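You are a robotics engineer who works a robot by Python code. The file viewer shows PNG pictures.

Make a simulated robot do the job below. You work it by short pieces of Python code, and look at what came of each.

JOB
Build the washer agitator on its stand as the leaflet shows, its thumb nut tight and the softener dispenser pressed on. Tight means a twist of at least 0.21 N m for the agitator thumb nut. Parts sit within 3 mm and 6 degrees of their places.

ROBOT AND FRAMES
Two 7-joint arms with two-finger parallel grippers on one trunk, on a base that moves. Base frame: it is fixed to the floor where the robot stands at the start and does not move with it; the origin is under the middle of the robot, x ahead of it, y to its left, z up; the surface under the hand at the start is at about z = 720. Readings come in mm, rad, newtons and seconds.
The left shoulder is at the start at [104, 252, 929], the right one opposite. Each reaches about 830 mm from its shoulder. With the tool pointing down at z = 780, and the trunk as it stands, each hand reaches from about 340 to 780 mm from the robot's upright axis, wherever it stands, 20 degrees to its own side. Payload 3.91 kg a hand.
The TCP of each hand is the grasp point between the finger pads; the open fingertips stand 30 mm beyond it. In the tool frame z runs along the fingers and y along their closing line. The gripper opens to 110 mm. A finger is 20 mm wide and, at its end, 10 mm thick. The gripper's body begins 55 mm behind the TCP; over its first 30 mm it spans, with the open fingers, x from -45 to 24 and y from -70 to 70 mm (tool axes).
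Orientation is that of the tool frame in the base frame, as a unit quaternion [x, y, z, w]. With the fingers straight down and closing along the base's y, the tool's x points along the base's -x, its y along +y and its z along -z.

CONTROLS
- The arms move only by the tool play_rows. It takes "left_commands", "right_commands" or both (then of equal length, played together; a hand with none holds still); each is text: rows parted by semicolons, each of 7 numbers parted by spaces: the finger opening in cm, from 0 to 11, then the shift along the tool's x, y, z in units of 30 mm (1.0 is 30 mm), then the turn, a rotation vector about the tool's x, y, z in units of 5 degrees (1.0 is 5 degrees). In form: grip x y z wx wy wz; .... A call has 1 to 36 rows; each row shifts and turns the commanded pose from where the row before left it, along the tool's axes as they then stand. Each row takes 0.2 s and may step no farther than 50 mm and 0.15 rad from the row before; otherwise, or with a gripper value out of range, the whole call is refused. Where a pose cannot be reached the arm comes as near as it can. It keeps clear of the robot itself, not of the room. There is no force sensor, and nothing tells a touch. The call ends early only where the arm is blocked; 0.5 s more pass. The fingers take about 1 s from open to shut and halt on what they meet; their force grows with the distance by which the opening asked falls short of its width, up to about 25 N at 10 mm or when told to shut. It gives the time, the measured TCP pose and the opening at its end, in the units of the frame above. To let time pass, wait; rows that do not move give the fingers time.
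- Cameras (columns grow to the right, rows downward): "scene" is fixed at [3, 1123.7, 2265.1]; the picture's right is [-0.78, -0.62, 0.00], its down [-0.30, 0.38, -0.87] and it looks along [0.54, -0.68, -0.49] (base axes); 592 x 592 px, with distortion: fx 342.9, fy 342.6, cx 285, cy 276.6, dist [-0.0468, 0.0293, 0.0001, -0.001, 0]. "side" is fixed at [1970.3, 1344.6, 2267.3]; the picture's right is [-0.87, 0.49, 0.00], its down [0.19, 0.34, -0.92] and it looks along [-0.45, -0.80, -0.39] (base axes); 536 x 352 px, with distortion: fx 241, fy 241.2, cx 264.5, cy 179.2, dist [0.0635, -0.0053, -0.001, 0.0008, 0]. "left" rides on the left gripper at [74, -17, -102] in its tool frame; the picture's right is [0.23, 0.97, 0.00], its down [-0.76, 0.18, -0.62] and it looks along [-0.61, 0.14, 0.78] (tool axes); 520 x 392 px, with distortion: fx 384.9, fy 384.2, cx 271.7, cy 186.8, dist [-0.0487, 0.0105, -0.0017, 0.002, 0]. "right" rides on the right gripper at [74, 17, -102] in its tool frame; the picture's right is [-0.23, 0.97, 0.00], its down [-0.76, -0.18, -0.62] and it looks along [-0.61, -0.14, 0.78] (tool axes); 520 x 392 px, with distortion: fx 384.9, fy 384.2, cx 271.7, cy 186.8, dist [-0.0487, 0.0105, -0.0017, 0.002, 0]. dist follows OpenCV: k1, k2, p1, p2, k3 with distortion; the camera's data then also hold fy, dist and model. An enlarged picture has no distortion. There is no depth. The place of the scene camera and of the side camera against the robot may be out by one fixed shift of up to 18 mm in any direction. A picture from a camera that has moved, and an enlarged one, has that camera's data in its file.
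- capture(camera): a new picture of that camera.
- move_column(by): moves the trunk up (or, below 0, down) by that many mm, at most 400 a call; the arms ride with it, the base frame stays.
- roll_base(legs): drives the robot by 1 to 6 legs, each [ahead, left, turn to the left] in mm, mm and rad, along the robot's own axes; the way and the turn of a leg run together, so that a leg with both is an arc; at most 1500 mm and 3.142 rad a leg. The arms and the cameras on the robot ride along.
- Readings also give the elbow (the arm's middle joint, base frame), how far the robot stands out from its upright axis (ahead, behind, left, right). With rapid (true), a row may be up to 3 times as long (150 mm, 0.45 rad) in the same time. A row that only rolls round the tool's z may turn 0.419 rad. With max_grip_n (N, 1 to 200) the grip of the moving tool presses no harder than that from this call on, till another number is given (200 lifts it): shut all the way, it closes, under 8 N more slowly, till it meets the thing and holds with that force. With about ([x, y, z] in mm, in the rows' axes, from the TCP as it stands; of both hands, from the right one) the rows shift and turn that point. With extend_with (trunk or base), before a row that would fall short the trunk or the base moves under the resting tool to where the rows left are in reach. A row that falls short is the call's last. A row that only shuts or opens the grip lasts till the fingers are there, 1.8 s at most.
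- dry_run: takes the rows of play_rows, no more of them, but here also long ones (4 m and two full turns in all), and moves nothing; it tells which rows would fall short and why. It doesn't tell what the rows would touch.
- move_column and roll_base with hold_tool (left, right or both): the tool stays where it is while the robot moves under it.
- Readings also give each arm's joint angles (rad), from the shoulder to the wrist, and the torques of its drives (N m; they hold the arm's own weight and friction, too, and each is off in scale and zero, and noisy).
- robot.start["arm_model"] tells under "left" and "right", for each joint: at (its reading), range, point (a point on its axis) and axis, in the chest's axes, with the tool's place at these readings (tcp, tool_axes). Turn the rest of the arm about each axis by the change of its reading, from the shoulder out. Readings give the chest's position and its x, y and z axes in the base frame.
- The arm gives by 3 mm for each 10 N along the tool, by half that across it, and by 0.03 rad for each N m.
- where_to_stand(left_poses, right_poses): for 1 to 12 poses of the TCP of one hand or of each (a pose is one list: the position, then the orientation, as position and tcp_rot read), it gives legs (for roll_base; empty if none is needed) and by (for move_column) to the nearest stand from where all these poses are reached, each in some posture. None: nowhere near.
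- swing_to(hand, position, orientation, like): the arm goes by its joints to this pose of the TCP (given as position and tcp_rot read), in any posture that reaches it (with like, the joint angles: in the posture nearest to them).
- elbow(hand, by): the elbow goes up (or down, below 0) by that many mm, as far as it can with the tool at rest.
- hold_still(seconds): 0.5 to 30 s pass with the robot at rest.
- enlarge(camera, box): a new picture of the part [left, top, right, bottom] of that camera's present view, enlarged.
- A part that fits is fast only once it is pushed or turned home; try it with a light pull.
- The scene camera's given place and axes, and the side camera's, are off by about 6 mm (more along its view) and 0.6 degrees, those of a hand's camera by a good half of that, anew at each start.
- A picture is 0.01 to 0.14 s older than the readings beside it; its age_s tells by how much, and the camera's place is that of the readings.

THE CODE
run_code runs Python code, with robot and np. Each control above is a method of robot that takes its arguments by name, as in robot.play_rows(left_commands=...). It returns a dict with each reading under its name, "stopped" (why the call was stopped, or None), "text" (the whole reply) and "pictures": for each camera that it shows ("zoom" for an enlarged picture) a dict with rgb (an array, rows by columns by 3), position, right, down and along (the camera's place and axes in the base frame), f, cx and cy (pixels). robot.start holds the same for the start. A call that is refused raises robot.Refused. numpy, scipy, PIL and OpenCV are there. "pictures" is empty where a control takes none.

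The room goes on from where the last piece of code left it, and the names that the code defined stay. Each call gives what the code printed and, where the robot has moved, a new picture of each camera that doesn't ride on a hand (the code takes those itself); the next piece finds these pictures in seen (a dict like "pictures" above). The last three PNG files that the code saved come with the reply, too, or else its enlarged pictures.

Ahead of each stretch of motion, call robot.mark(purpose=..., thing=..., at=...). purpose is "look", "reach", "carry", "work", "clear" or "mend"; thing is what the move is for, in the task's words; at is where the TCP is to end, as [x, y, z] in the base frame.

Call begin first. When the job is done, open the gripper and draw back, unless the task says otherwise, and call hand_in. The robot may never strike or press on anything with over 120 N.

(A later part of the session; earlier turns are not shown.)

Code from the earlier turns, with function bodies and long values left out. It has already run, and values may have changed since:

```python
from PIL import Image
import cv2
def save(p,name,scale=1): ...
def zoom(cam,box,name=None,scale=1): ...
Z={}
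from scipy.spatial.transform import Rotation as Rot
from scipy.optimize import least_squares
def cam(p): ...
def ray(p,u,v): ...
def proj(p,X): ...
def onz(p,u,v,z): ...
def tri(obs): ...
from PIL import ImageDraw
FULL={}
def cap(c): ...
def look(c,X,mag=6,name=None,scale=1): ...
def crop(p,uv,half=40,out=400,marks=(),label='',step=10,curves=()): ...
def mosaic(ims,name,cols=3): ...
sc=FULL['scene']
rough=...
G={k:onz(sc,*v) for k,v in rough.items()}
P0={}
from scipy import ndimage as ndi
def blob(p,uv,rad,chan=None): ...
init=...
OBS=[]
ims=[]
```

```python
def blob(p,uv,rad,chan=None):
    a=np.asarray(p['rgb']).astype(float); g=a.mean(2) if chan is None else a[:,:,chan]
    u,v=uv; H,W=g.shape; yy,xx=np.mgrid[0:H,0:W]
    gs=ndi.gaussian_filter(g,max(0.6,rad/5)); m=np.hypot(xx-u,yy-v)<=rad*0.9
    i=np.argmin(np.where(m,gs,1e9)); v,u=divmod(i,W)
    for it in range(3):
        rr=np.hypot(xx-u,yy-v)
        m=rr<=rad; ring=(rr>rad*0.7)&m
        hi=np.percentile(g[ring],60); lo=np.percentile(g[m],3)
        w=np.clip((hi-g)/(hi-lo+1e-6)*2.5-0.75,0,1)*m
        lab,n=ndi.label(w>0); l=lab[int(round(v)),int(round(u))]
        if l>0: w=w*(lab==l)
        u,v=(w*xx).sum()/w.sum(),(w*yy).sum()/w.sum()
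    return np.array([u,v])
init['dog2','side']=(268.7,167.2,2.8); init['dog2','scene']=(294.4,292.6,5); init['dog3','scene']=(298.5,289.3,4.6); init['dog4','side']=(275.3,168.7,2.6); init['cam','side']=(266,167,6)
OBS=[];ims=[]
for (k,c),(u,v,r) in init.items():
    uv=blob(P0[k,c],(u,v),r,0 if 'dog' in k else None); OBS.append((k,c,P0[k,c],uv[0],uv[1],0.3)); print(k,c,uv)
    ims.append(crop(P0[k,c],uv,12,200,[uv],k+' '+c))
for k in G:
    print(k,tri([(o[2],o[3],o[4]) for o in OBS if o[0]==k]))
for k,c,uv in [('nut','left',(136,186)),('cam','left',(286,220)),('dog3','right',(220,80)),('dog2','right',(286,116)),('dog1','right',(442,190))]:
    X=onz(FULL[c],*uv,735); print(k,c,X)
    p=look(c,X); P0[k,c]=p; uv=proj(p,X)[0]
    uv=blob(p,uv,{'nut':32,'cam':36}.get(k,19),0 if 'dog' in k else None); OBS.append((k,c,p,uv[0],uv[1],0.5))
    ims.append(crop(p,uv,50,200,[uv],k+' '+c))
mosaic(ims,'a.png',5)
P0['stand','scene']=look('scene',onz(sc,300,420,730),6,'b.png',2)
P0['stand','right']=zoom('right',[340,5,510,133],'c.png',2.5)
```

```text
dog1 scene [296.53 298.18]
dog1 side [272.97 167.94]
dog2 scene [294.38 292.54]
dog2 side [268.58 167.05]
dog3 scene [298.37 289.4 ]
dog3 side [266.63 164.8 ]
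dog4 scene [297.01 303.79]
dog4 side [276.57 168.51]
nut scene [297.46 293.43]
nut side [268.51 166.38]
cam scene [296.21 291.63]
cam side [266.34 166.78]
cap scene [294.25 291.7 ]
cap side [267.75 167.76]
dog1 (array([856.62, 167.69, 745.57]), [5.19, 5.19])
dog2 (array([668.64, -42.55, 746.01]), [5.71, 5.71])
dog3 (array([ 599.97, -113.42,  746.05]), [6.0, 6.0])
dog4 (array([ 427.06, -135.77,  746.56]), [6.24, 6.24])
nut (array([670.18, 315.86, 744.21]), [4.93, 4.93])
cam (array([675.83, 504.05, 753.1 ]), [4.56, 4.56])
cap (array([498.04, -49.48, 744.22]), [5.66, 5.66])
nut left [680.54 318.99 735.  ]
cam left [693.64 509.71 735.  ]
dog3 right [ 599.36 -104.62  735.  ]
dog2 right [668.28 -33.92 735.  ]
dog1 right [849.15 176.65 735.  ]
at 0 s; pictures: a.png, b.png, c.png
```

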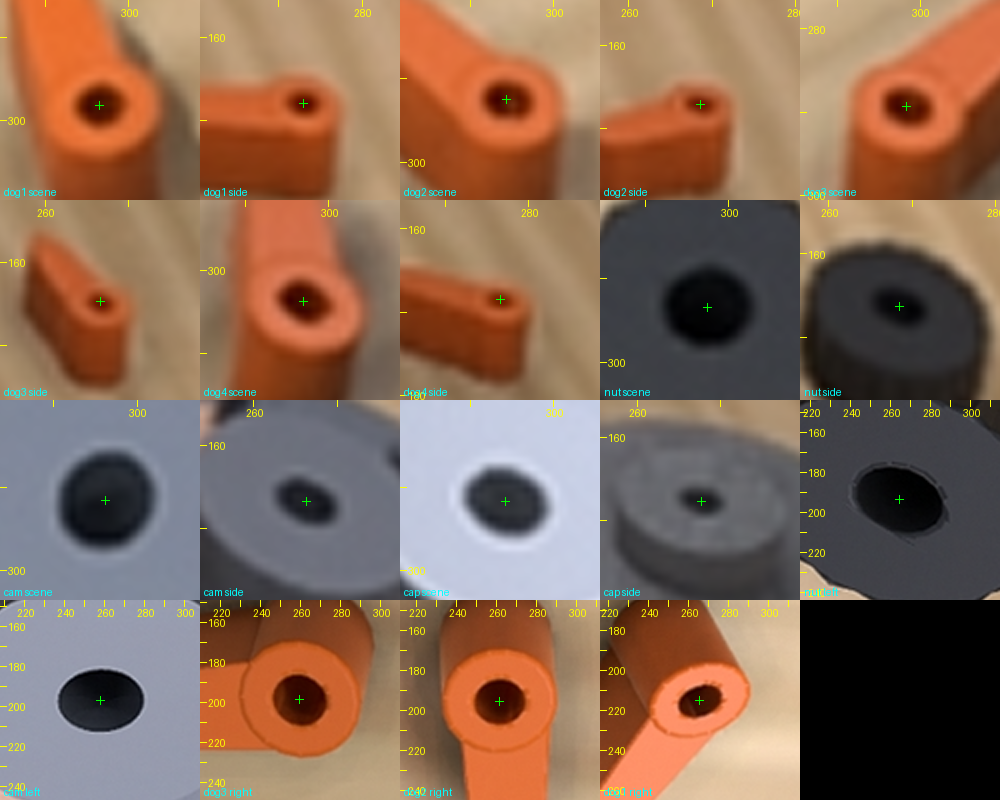

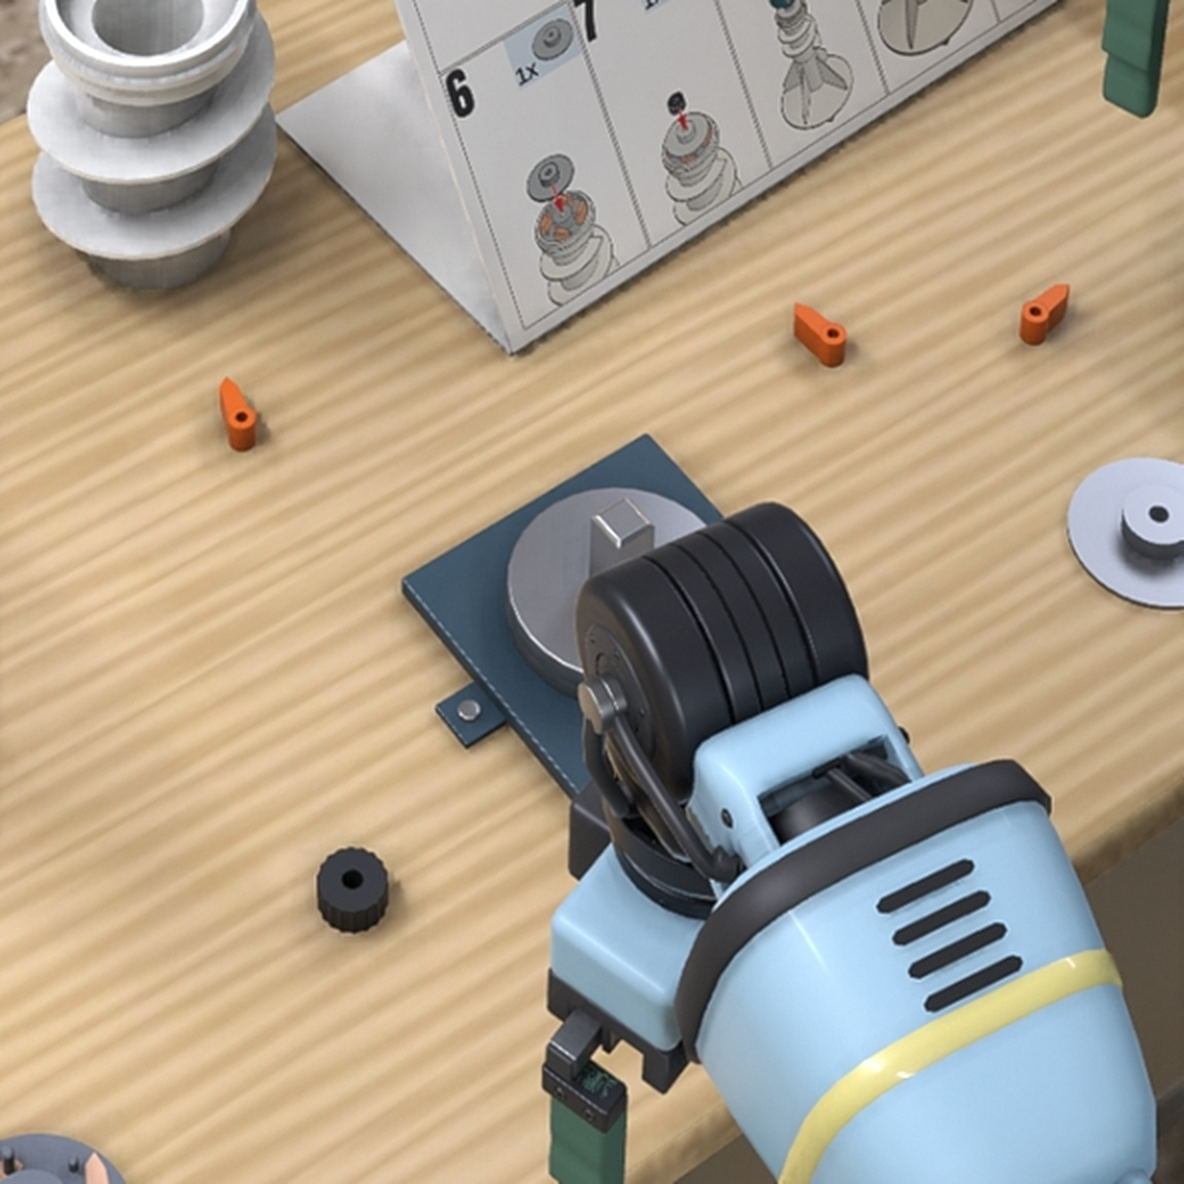

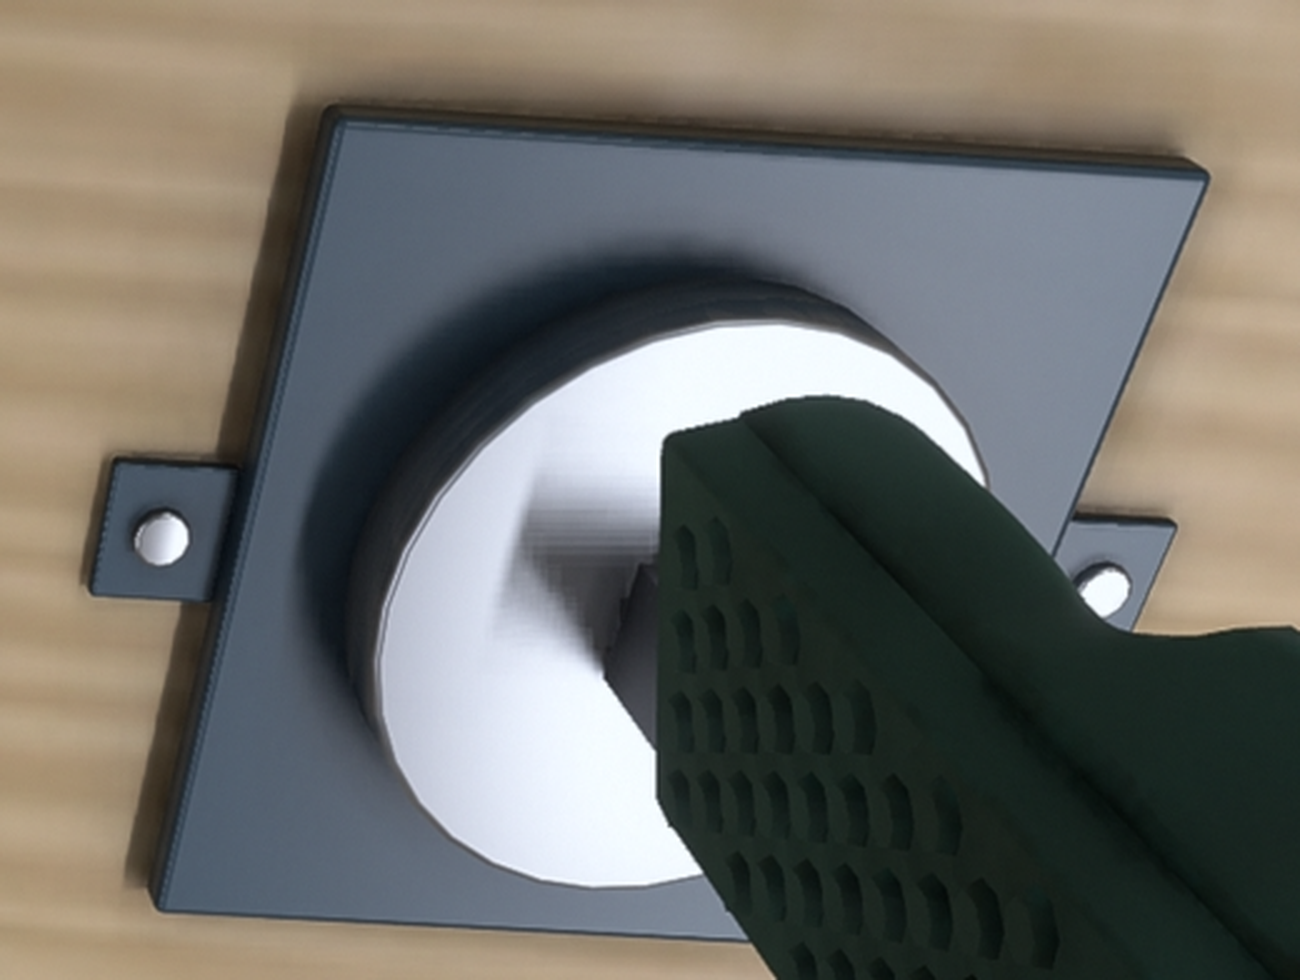

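```python
ST=robot.start
def pose(r,h): return np.array(r[h+'_position'],float),Rot.from_quat(r[h+'_tcp_rot'])
ims=[]
for h in ['left','right']:
    t,R=pose(ST,h)
    for sy in (-1,1):
        pts=[t+R.apply([sx*10,sy*55,30]) for sx in (-1,1)]+[t+R.apply([sx*10,sy*65,30]) for sx in (-1,1)]
        p=look(h,np.mean(pts,0),3.5); P0[h+'f',sy]=p
        uv=proj(p,pts); ims.append(crop(p,uv.mean(0),130,520,uv,h+str(sy),20))
mosaic(ims,'a.png',2)
ims=[]
for h in ['left','right']:
    t,R=pose(ST,h)
    for c in ['scene','side']:
        p=look(c,t+R.apply([0,0,0]),6); P0[h+'g',c]=p
        pts=[t+R.apply([sx*10,sy*y,30]) for sx in (-1,1) for sy in(-1,1) for y in (55,65)]
        uv=proj(p,pts); ims.append(crop(p,uv.mean(0)-[0,20],120 if c=='scene' else 90,600,uv,h+c,10))
mosaic(ims,'b.png',2)
```

```text
at 0 s; pictures: a.png, b.png
```

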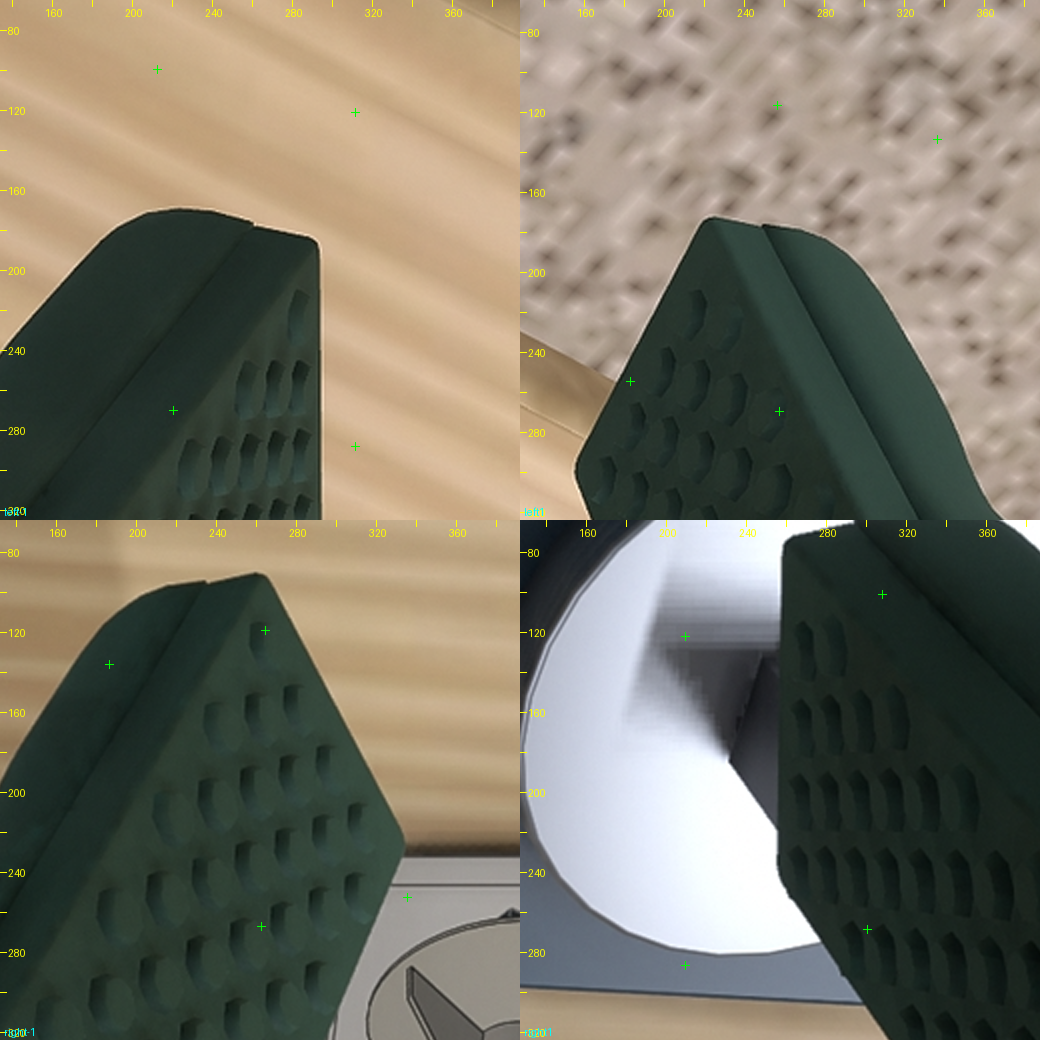

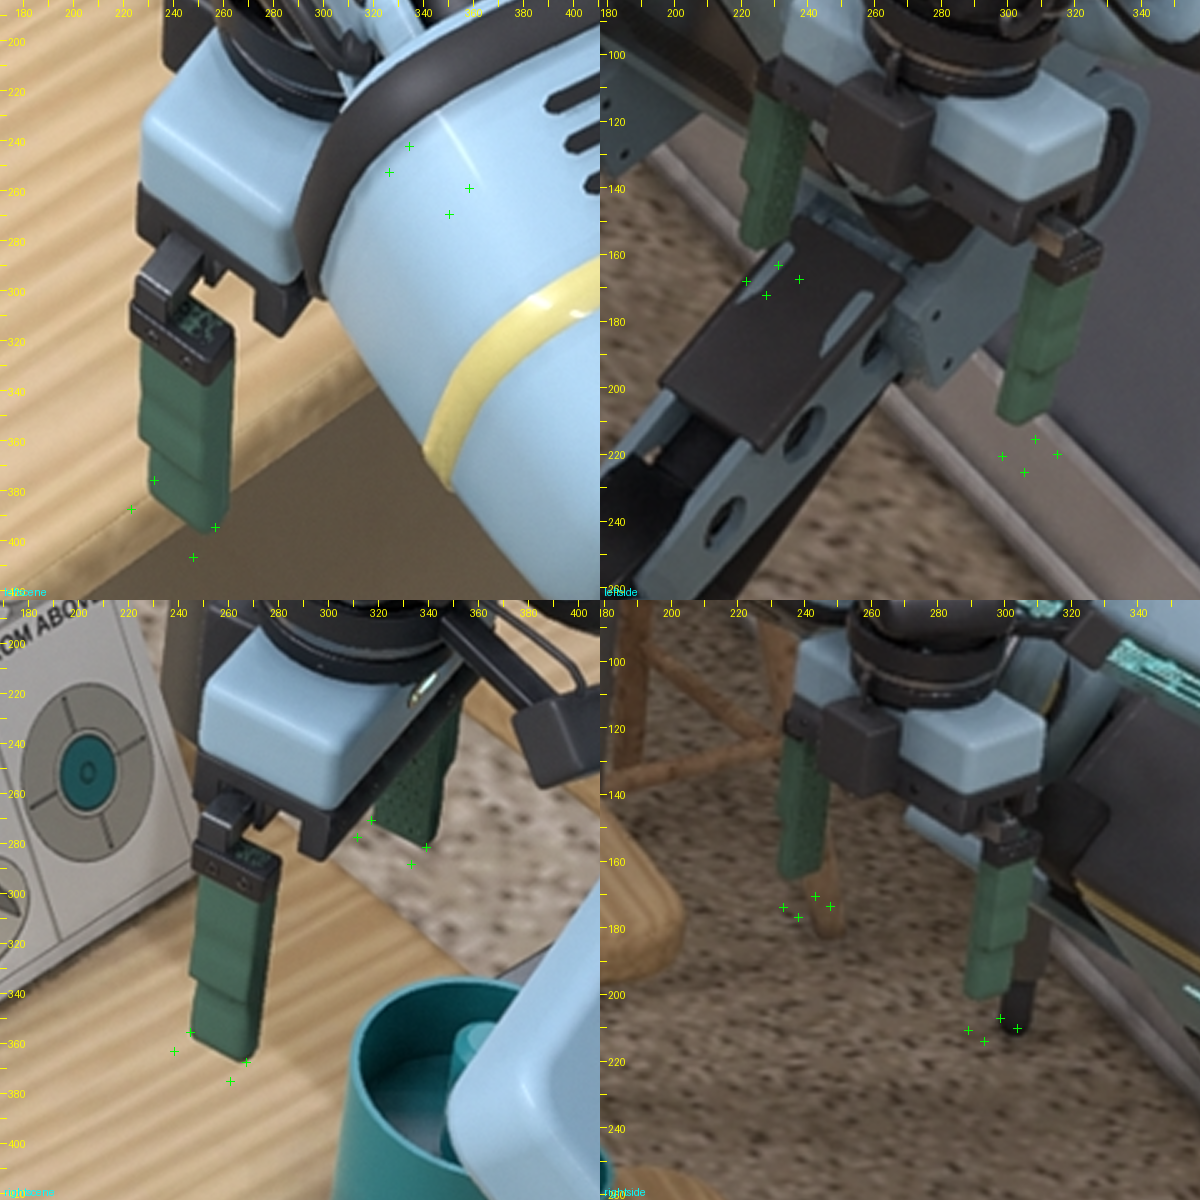

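```python
ims=[]
for h,sy,c in [('left',-1,(112,112)),('left',1,(405,168)),('right',-1,(135,150)),('right',1,(440,85))]:
    p=zoom(h,[c[0]-65,c[1]-49,c[0]+65,c[1]+49]); P0[h+'f',sy]=p
    ims.append(crop(p,(260,196),196,588,[],h+str(sy),20))
mosaic(ims,'a.png',2)
```

```text
at 0 s; pictures: a.png
```

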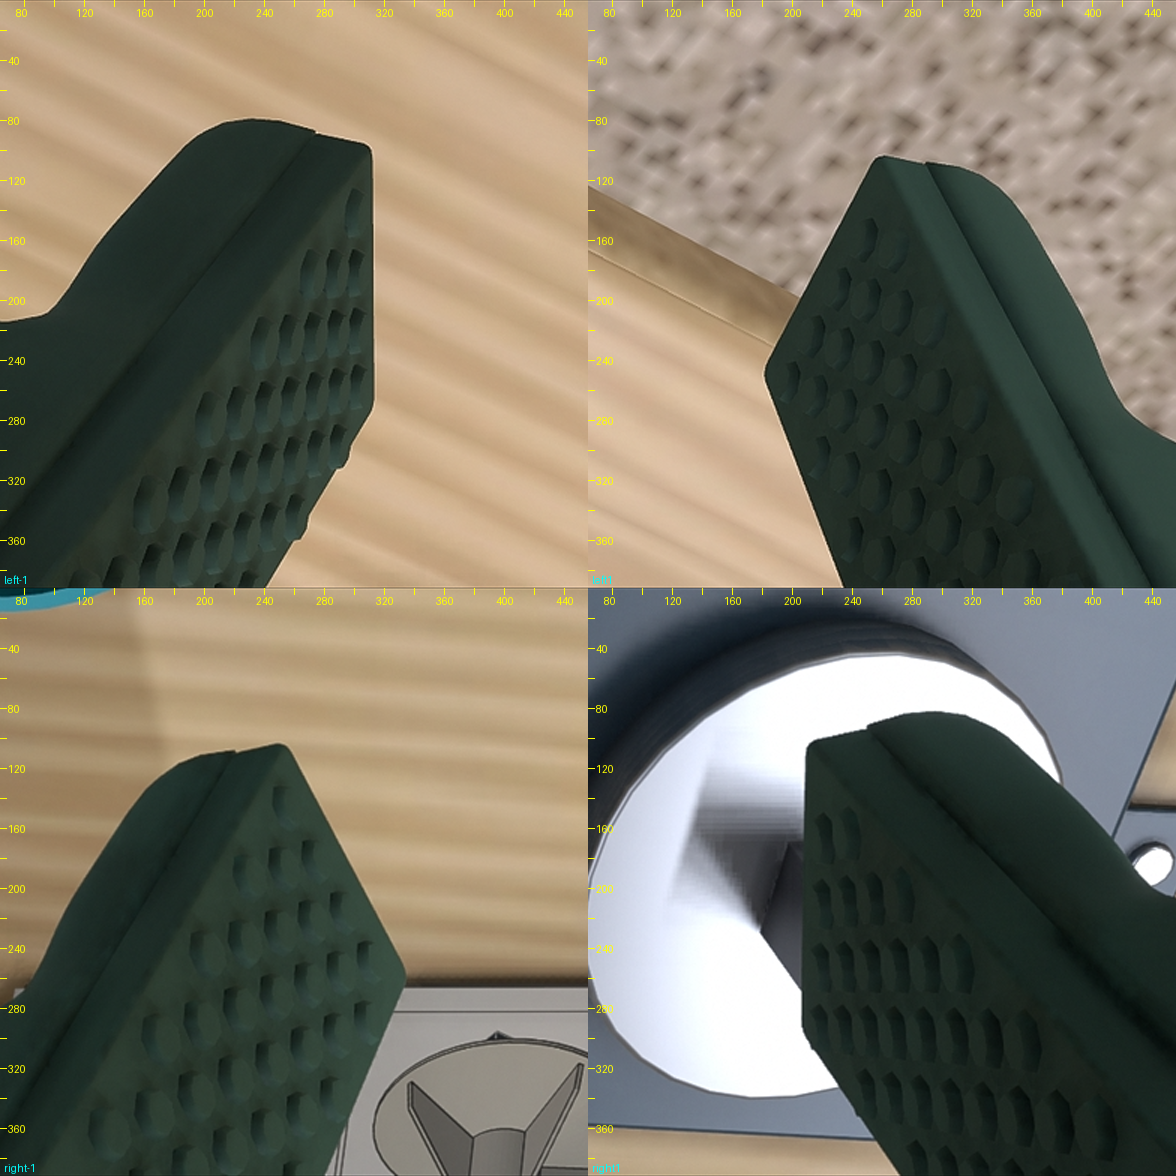

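```python
def sp(x,y,s): return ((x+0.5)/s-0.5,(y+0.5)/s-0.5)
def addobs(k,c,p,x,y,s=1,sig=0.7): OBS.append((k,c,p,*sp(x,y,s),sig))
for k,xy in {'A':(338,122),'B':(1209,178),'C':(160,910),'S1':(161,540),'S2':(1105,592)}.items(): addobs(k,'right',P0['stand','right'],*xy,2.5,1.5)
for k,xy in {'C':(647,434),'D':(402,582),'S2':(469,709),'shaft':(623,521)}.items(): addobs(k,'scene',P0['stand','scene'],*xy,2,0.7)
for k,xy in {'C':(379,268),'A':(765,204),'B':(965,493),'D':(558,571),'S1':(555,215),'shaft':(684,233),'stud0':(713,427),'key_a':(702,586)}.items(): addobs(k,'side',Z['sd_stand'],*xy,2.5,1.0)
addobs('stud0','scene',Z['sc_base'],430,133,1.7)
for k,a,b in [('v1',(328,932),(805,757)),('v2',(296,605),(462,721)),('v3',(725,839),(764,483)),('v4',(670,523),(441,451))]:
    addobs(k,'scene',Z['sc_base'],*a,1.7,1.2); addobs(k,'side',Z['sd_base'],*b,2.5,1.0)
OBS=[o for o in OBS if o[0]!='key_a']
# pad corners in hand cams: (hand, pic, sx, sy, u, v, opening)
PAD=[('left',P0['leftf',-1],1,-1,311.3,96.7,110),('left',P0['leftf',-1],-1,-1,313.3,272,110),('left',P0['leftf',1],1,1,258,102.7,110),('left',P0['leftf',1],-1,1,180.7,249.3,110),
('right',P0['rightf',-1],1,-1,254.7,102.7,110),('right',P0['rightf',-1],-1,-1,335.3,257.3,110),('right',P0['rightf',1],1,1,209.3,103.3,110),('right',P0['rightf',1],-1,1,206,294.7,110)]
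# nominal hand camera mounts from the start pose
MOUNT={}
for h in ['left','right']:
    t,R=pose(ST,h); o,Rc=cam(FULL[h]); print(h,R.inv().apply(o-t),(R.inv().as_matrix()@Rc.T).T)
    sg=1 if h=='left' else -1
    al=np.array([-74,17*sg,98.]); 
    MOUNT[h]=(R.inv().apply(o-t),(R.inv().as_matrix()@Rc.T).T)
print(ST['pictures'].keys())
for i in range(3):
    p=robot.capture(camera='left'); print(p['pictures']['left']['position'],p['pictures']['left']['along'],{k:v for k,v in p.items() if k not in('pictures',)})
```

```text
left [  71.3  -17.4 -102.5] [[ 0.23  0.97 -0.  ]
 [-0.76  0.18 -0.62]
 [-0.61  0.14  0.78]]
right [  74.5   17.4 -103.1] [[-0.23  0.97 -0.  ]
 [-0.76 -0.18 -0.62]
 [-0.61 -0.14  0.78]]
dict_keys(['scene', 'right', 'left', 'side'])
[ 363.6  413.5 1097.2] [ 0.61  0.14 -0.78] {'stopped': None, 'text': 'taken', 'taken': ''}
[ 363.6  413.5 1097.2] [ 0.61  0.14 -0.78] {'stopped': None, 'text': 'taken', 'taken': ''}
[ 363.6  413.5 1097.2] [ 0.61  0.14 -0.78] {'stopped': None, 'text': 'taken', 'taken': ''}
at 0 s; pictures: none, as the robot has not moved
```

```python
np.set_printoptions(precision=4)
for h in ['left','right']:
    print({k:v for k,v in ST['pictures'][h].items() if k!='rgb'})
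    print({k:v for k,v in FULL[h].items() if k!='rgb'})
    print({k:v for k,v in P0[h+'f',1].items() if k!='rgb'})
    print(ST[h+'_position'],ST[h+'_tcp_rot'],MOUNT[h])
print(ST['text'])
r=robot.dry_run(left_commands='11 0 0 0 0 0 0'); print(r)
```

```text
{'position': array([ 363.6,  413.5, 1097.2]), 'right': array([-0.2274,  0.9738,  0.0004]), 'down': array([0.762 , 0.1777, 0.6228]), 'along': array([ 0.6064,  0.142 , -0.7824]), 'f': 384.9, 'cx': 271.7, 'cy': 186.8, 'fy': 384.2, 'dist': array([-0.0487,  0.0105, -0.0017,  0.002 ,  0.    ]), 'model': 'radial', 'age_s': 0.069}
{'position': array([ 363.6,  413.5, 1097.2]), 'right': array([-0.2274,  0.9738,  0.0004]), 'down': array([0.762 , 0.1777, 0.6228]), 'along': array([ 0.6064,  0.142 , -0.7824]), 'f': 384.9, 'cx': 271.7, 'cy': 186.8, 'fy': 384.2, 'dist': array([-0.0487,  0.0105, -0.0017,  0.002 ,  0.    ]), 'model': 'radial', 'age_s': 0.069}
{'position': array([ 363.6,  413.5, 1097.2]), 'right': array([-0.2274,  0.9738,  0.0004]), 'down': array([0.762 , 0.1777, 0.6228]), 'along': array([ 0.6064,  0.142 , -0.7824]), 'f': 1517.2, 'cx': -269.6, 'cy': 269.9, 'age_s': 0.069}
[434.9, 430.9, 994.7] [0.0, 1.0, 0.0, 0.0] (array([  71.3,  -17.4, -102.5]), array([[ 0.2274,  0.9738, -0.0004],
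       [-0.762 ,  0.1777, -0.6228],
       [-0.6064,  0.142 ,  0.7824]]))
{'position': array([ 423.4,    3.6, 1197.7]), 'right': array([0.2274, 0.9738, 0.    ]), 'down': array([ 0.7617, -0.1779,  0.6231]), 'along': array([ 0.6068, -0.1417, -0.7822]), 'f': 384.9, 'cx': 271.7, 'cy': 186.8, 'fy': 384.2, 'dist': array([-0.0487,  0.0105, -0.0017,  0.002 ,  0.    ]), 'model': 'radial', 'age_s': 0.068}
{'position': array([ 423.4,    3.6, 1197.7]), 'right': array([0.2274, 0.9738, 0.    ]), 'down': array([ 0.7617, -0.1779,  0.6231]), 'along': array([ 0.6068, -0.1417, -0.7822]), 'f': 384.9, 'cx': 271.7, 'cy': 186.8, 'fy': 384.2, 'dist': array([-0.0487,  0.0105, -0.0017,  0.002 ,  0.    ]), 'model': 'radial', 'age_s': 0.068}
{'position': array([ 423.4,    3.6, 1197.7]), 'right': array([0.2274, 0.9738, 0.    ]), 'down': array([ 0.7617, -0.1779,  0.6231]), 'along': array([ 0.6068, -0.1417, -0.7822]), 'f': 1494.1, 'cx': -401.9, 'cy': 597.0, 'age_s': 0.068}
[497.9, -13.8, 1094.6] [0.0, 1.0, 0.0, 0.0] (array([  74.5,   17.4, -103.1]), array([[-0.2274,  0.9738, -0.    ],
       [-0.7617, -0.1779, -0.6231],
       [-0.6068, -0.1417,  0.7822]]))
clock: 0.0
left_position: [434.9, 430.9, 994.7]
left_tcp_rot: [0.0, 1.0, 0.0, 0.0]
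left_gripper_width: 110.0
left_joint angles: [0.527, 2.082, 0.564, 1.756, 2.15, -1.799, 0.443]
left_joint torques: [11.03, 9.43, 5.45, -1.97, -0.1, 0.18, -0.12]
left_elbow: [155.8, 535.4, 1096.9]
right_position: [497.9, -13.8, 1094.6]
right_tcp_rot: [0.0, 1.0, 0.0, 0.0]
right_gripper_width: 110.0
right_joint angles: [2.936, 0.089, -1.457, 1.068, -1.018, 2.011, -1.995]
right_joint torques: [14.47, 1.94, 4.12, -2.48, -0.01, 0.03, 0.0]
right_elbow: [360.5, -250.5, 1139.2]
trunk travel left (down, up): [-189.0, 325.0]
robot x, y, heading: [-1.9, -0.9, 0.005]
stands out: [547.0, 324.0, 612.0, 323.0]
chest position: [89.0, 0.9, 942.0]
chest axes: [[0.7705, 0.0, -0.6374], [0.0, 1.0, 0.0], [0.6374, 0.0, 0.7705]]
{'stopped': None, 'text': 'every row is in reach', 'every row is in reach': '', 'pictures': {}}
at 0 s; pictures: scene, side
```

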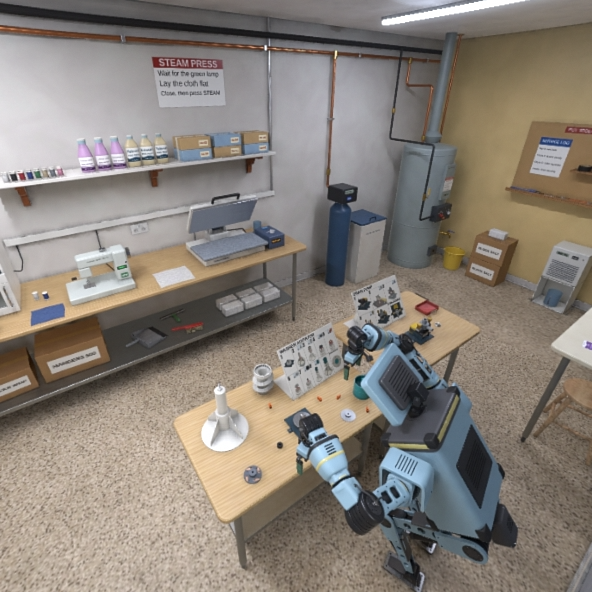

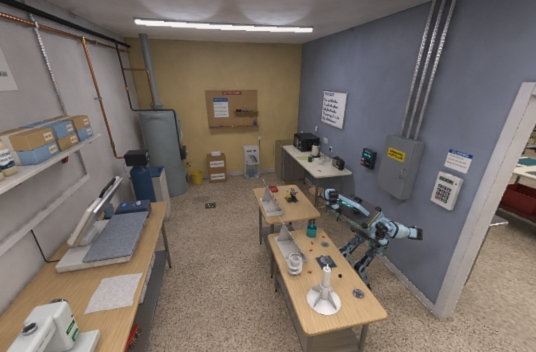

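```python
np.set_printoptions(precision=2)
def orth(R):
    U,S,Vt=np.linalg.svd(R); return U@Vt
NM={'left':(np.array([74.4,-17.4,-102.5]),orth(np.array([[0.2274,0.9738,0],[-0.7618,0.1778,-0.623],[-0.6066,0.1418,0.7823]]))),
    'right':(np.array([74.4,17.4,-102.5]),orth(np.array([[-0.2274,0.9738,0],[-0.7618,-0.1778,-0.623],[-0.6066,-0.1418,0.7823]])))}
FIX={c:cam(FULL[c]) for c in ['scene','side']}
def tool_from_pic(h,p):
    o,Rc=cam(p); Rt=Rc.T@NM[h][1]; return o-Rt@NM[h][0],Rt
STATES={}  # (id,hand)-> (t,R) prior
def add_state(sid,h,r,p):
    t,R=pose(r,h); t2,R2=tool_from_pic(h,p)
    STATES[sid,h]=((t+t2)/2,R2)
for h in ['left','right']: add_state(0,h,ST,FULL[h])
def nrm(p,u,v):
    if 'dist' in p:
        K=np.array([[p['f'],0,p['cx']],[0,p['fy'],p['cy']],[0,0,1]],float)
        return cv2.undistortPoints(np.array([[[u,v]]],float),K,np.array(p['dist'],float))[0,0]
    return np.array([(u-p['cx'])/p['f'],(v-p['cy'])/p['f']])
BO=[(k,c,0,nrm(p,u,v),sig/p['f']) for k,c,p,u,v,sig in OBS]   # world point obs
BP=[(h,sx,sy,w,nrm(p,u,v),2.0/p['f']) for h,p,sx,sy,u,v,w in PAD]
BT=[] # tool-fixed points seen by fixed cams: (cam,(sid,hand),toolpoint,xy,sig)
def addBT(c,st,P,p,u,v,sig): BT.append((c,st,np.array(P,float),nrm(p,u,v),sig/p['f']))
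addBT('scene',(0,'right'),(9.7,-55.3,29.7),P0['rightg','scene'],339.5,282.5,1.5)
CON=[]  # extra constraints: functions of the dict of points -> residual list
def ba(verbose=True):
    names=sorted(set(o[0] for o in BO)); sts=list(STATES)
    X0={}
    for n in names:
        A=np.zeros((3,3));b=np.zeros(3)
        for k,c,s,xy,sg in BO:
            if k!=n: continue
            if c in FIX: o,Rc=FIX[c]
            else:
                t,R=STATES[s,c]; o=t+R@NM[c][0]; Rc=NM[c][1]@R.T
            d=Rc.T@np.r_[xy,1]; d/=np.linalg.norm(d); M=np.eye(3)-np.outer(d,d); A+=M; b+=M@o
        A[2,2]+=1e-6; b[2]+=1e-6*735
        X0[n]=np.linalg.solve(A,b)
    x0=np.r_[np.zeros(3+24+3+6*len(sts)),np.concatenate([X0[n] for n in names])]
    def unpack(x):
        C={}
        for i,c in enumerate(['scene','side','left','right']):
            d=x[3+6*i:9+6*i]; dR=Rot.from_rotvec(d[3:]*1e-3).as_matrix()
            if c in FIX: C[c]=(FIX[c][0]+d[:3]+x[:3],dR@FIX[c][1])
            else: C[c]=(NM[c][0]+d[:3],dR@NM[c][1])
        pad=np.array([9.7,0.3,29.7])+x[27:30]
        S={}
        for i,s in enumerate(sts):
            d=x[30+6*i:36+6*i]; S[s]=(STATES[s][0]+d[:3],Rot.from_rotvec(d[3:]*1e-3).as_matrix()@STATES[s][1])
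        n0=30+6*len(sts); X={n:x[n0+3*i:n0+3*i+3] for i,n in enumerate(names)}
        return C,pad,S,X
    def res(x,det=False):
        C,pad,S,X=unpack(x); r=[]; D=[]
        for k,c,s,xy,sg in BO:
            if c in FIX: o,Rc=C[c]
            else:
                t,R=S[s,c]; o=t+R@C[c][0]; Rc=C[c][1]@R.T
            q=Rc@(X[k]-o); e=(q[:2]/q[2]-xy)/sg; r+=list(e); D.append((k,c,s,e))
        for h,sx,sy,w,xy,sg in BP:
            q=C[h][1]@(np.array([sx*pad[0],sy*(w/2+pad[1]),pad[2]])-C[h][0]); e=(q[:2]/q[2]-xy)/sg; r+=list(e); D.append(('pad',h,(sx,sy,w),e))
        for c,st,P,xy,sg in BT:
            t,R=S[st]; q=C[c][1]@(t+R@P-C[c][0]); e=(q[:2]/q[2]-xy)/sg; r+=list(e); D.append(('tool',c,st,e))
        r+=list(x[:3]/8)
        for i in range(4):
            d=x[3+6*i:9+6*i]; r+=list(d[:3]/(5 if i<2 else 3))+list(d[3:]/(7 if i<2 else 4))
        r+=list(x[27:30]/0.4)
        for i,s in enumerate(sts):
            d=x[30+6*i:36+6*i]; r+=list(d[:3]/0.8)+list(d[3:]/1.0)
        for f in CON: r+=list(f(X))
        return D if det else np.array(r)
    sol=least_squares(res,x0,loss='soft_l1',f_scale=2.0,x_scale=1.0)
    C,pad,S,X=unpack(sol.x); cov=np.linalg.inv(sol.jac.T@sol.jac); sd=np.sqrt(np.diag(cov)); n0=30+6*len(sts)
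    if verbose:
        print('cost',sol.cost,'n',len(sol.fun)-len(sol.x),'shift',sol.x[:3],'pad',pad)
        for i,c in enumerate(['scene','side','left','right']): print(c,sol.x[3+6*i:9+6*i],'sd',sd[3+6*i:9+6*i])
        for i,s in enumerate(sts): print(s,sol.x[30+6*i:36+6*i])
        for i,n in enumerate(names): print(n,X[n],sd[n0+3*i:n0+3*i+3])
        print('big',[(a,b,c,np.round(e,1)) for a,b,c,e in res(sol.x,True) if np.abs(e).max()>2])
    return C,pad,S,X
CON=[lambda X:[(X['dog1'][2]-X[k][2])/0.1 for k in ('dog2','dog3','dog4')]+[(X['A'][2]-X[k][2])/0.3 for k in 'BCD']]
CAL,PADG,SS,PT=ba()
```

```text
cost 10.361181387334739 n 55 shift [ 2.76  4.39 -6.17] pad [ 9.62  0.4  29.69]
scene [ 0.81  2.45 -1.59 -2.51 -1.22  0.6 ] sd [4.44 3.88 3.98 2.47 2.33 1.49]
side [ 0.25 -0.73 -0.68  3.51 -0.96 -1.06] sd [4.6  3.81 3.98 1.57 1.75 2.63]
left [ 3.79  1.39  0.18 -1.56 -0.44  1.08] sd [0.65 0.59 0.91 3.21 3.26 1.52]
right [-5.43 -3.18  1.92  1.08  3.49 -3.24] sd [0.53 0.49 0.89 2.41 2.75 1.5 ]
(0, 'left') [-0.27  0.06  0.18 -0.08  0.04  0.12]
(0, 'right') [ 0.24 -0.1  -0.13 -0.11 -0.01 -0.12]
A [579.82  98.55 727.54] [1.2  1.13 2.07]
B [619.7  230.52 727.66] [1.28 1.19 2.07]
C [712.12  58.83 727.59] [1.41 1.22 2.08]
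D [751.86 191.35 727.38] [1.55 1.23 2.08]
S1 [642.2   66.07 725.07] [1.33 1.2  2.23]
S2 [689.   223.22 726.11] [1.44 1.15 2.2 ]
cam [681.03 508.98 742.09] [1.46 1.36 1.91]
cap [502.29 -45.17 733.01] [1.08 1.44 2.19]
dog1 [861.58 172.25 735.1 ] [1.67 1.15 2.12]
dog2 [672.96 -38.25 735.1 ] [1.28 1.28 2.12]
dog3 [ 604.37 -109.14  735.1 ] [1.16 1.47 2.12]
dog4 [ 431.06 -131.41  735.1 ] [1.08 1.6  2.12]
nut [675.09 320.69 733.3 ] [1.36 1.12 2.  ]
shaft [665.92 144.49 787.24] [1.36 1.29 2.08]
stud0 [ 951.48  424.82 1060.79] [1.99 1.61 1.57]
v1 [934.47 534.78 727.75] [2.11 1.63 2.35]
v2 [1060.25  442.93  728.35] [2.33 1.61 2.47]
v3 [840.21 409.73 728.12] [1.89 1.53 2.46]
v4 [966.66 314.46 726.14] [2.09 1.53 2.49]
big []
at 0 s; pictures: none, as the robot has not moved
```

```python
def fixp(p,c,st=None):
    q=dict(p)
    if c in FIX: o,Rc=CAL[c]
    else:
        t,R=st if st is not None else tool_from_pic(c,p)
        o=t+R@CAL[c][0]; Rc=CAL[c][1]@R.T
    q['position']=o; q['right'],q['down'],q['along']=Rc
    return q
def circ(c,r,n=72,a0=0,a1=360,R=None):
    a=np.radians(np.linspace(a0,a1,n,endpoint=(a1-a0)<360)); P=np.c_[r*np.cos(a),r*np.sin(a),0*a]
    if R is not None: P=P@R.T
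    return np.array(c,float)+P
def onaxis(p,u,v,xy):
    # height where ray passes nearest to vertical axis, and the distance
    o,d=ray(p,u,v); s=((np.array(xy)-o[:2])@d[:2])/(d[:2]@d[:2]); X=o+s*d; return X[2],np.linalg.norm(X[:2]-xy)
def fitcirc(views,xy=None,z=None):
    # views: list of (pic,[(u,v)...]); horizontal circle
    def un(x):
        i=0
        if xy is None: c=x[:2]; i=2
        else: c=np.array(xy)
        if z is None: zz=x[i]; i+=1
        else: zz=z
        return c,zz,x[i]
    def f(x):
        c,zz,r=un(x); return [np.linalg.norm(onz(p,u,v,zz)[:2]-c)-r for p,L in views for u,v in L]
    best=None
    for z0 in ([z] if z is not None else [730,800,900,1050]):
        c0=np.mean([onz(p,u,v,z0)[:2] for p,L in views for u,v in L],0)
        x0=([] if xy is not None else list(c0))+([] if z is not None else [z0])+[20]
        s=least_squares(f,x0)
        if best is None or s.cost<best.cost: best=s
    c,zz,r=un(best.x); return np.r_[c,zz],round(r,2),round(float(np.sqrt(np.mean(best.fun**2))),2)
def S_(L,s): return [sp(x,y,s) for x,y in L]
scb=fixp(Z['sc_base'],'scene'); sdb=fixp(Z['sd_base'],'side'); sds=fixp(Z['sd_stand'],'side')
print('skirt',fitcirc([(scb,S_([(210,770),(470,993),(798,690),(700,525),(250,645),(300,945),(720,885)],1.7)),(sdb,S_([(363,570),(670,827),(873,650),(420,455),(800,510),(480,760)],2.5))]))
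print('post top',fitcirc([(scb,S_([(373,235),(430,280),(510,218),(455,175)],1.7)),(sds,S_([(588,565),(715,654),(798,595),(660,502)],2.5))]))
print('collar',fitcirc([(scb,S_([(385,500),(460,559),(567,470),(540,427)],1.7)),(sdb,S_([(566,375),(650,441),(722,395)],2.5))]))
print('key top')
for a,b in [((441,231),(702,586)),((408,216),(645,552)),((472,200),(747,554))]:
    print(tri([(scb,*sp(*a,1.7)),(sds,*sp(*b,2.5))]))
Z['sd_aug']=zoom('side',[268,240,322,276],'a.png',2.5)
Z['sc_disp']=zoom('scene',[345,368,385,408],'b.png',1.5)
Z['sd_disp']=zoom('side',[295,215,335,241],'c.png',2.5)
sc0=fixp(FULL['scene'],'scene'); sd0=fixp(FULL['side'],'side')
for uv in [(172,419),(222,521),(232,520),(387,413),(300,475),(197,408)]: print(uv,onz(sc0,*uv,720))
```

```text
skirt (array([1058.28,  608.35, 2258.86]), np.float64(1175.34), 0.08)
post top (array([ 951.41,  424.83, 1011.8 ]), np.float64(25.86), 0.29)
collar (array([1003.8 , 1103.05, 2258.89]), np.float64(998.68), 0.02)
key top
(array([ 950.49,  426.71, 1010.78]), [0.56, 0.56])
(array([ 963.71,  425.53, 1018.49]), [6.74, 6.74])
(array([ 940.06,  424.02, 1022.66]), [7.68, 7.68])
(172, 419) [1221.44  554.69  720.  ]
(222, 521) [648.08 727.14 720.  ]
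(232, 520) [618.89 699.28 720.  ]
(387, 413) [ 341.88 -188.57  720.  ]
(300, 475) [511.68 376.53 720.  ]
(197, 408) [1174.58  425.12  720.  ]
at 0 s; pictures: a.png, b.png, c.png
```

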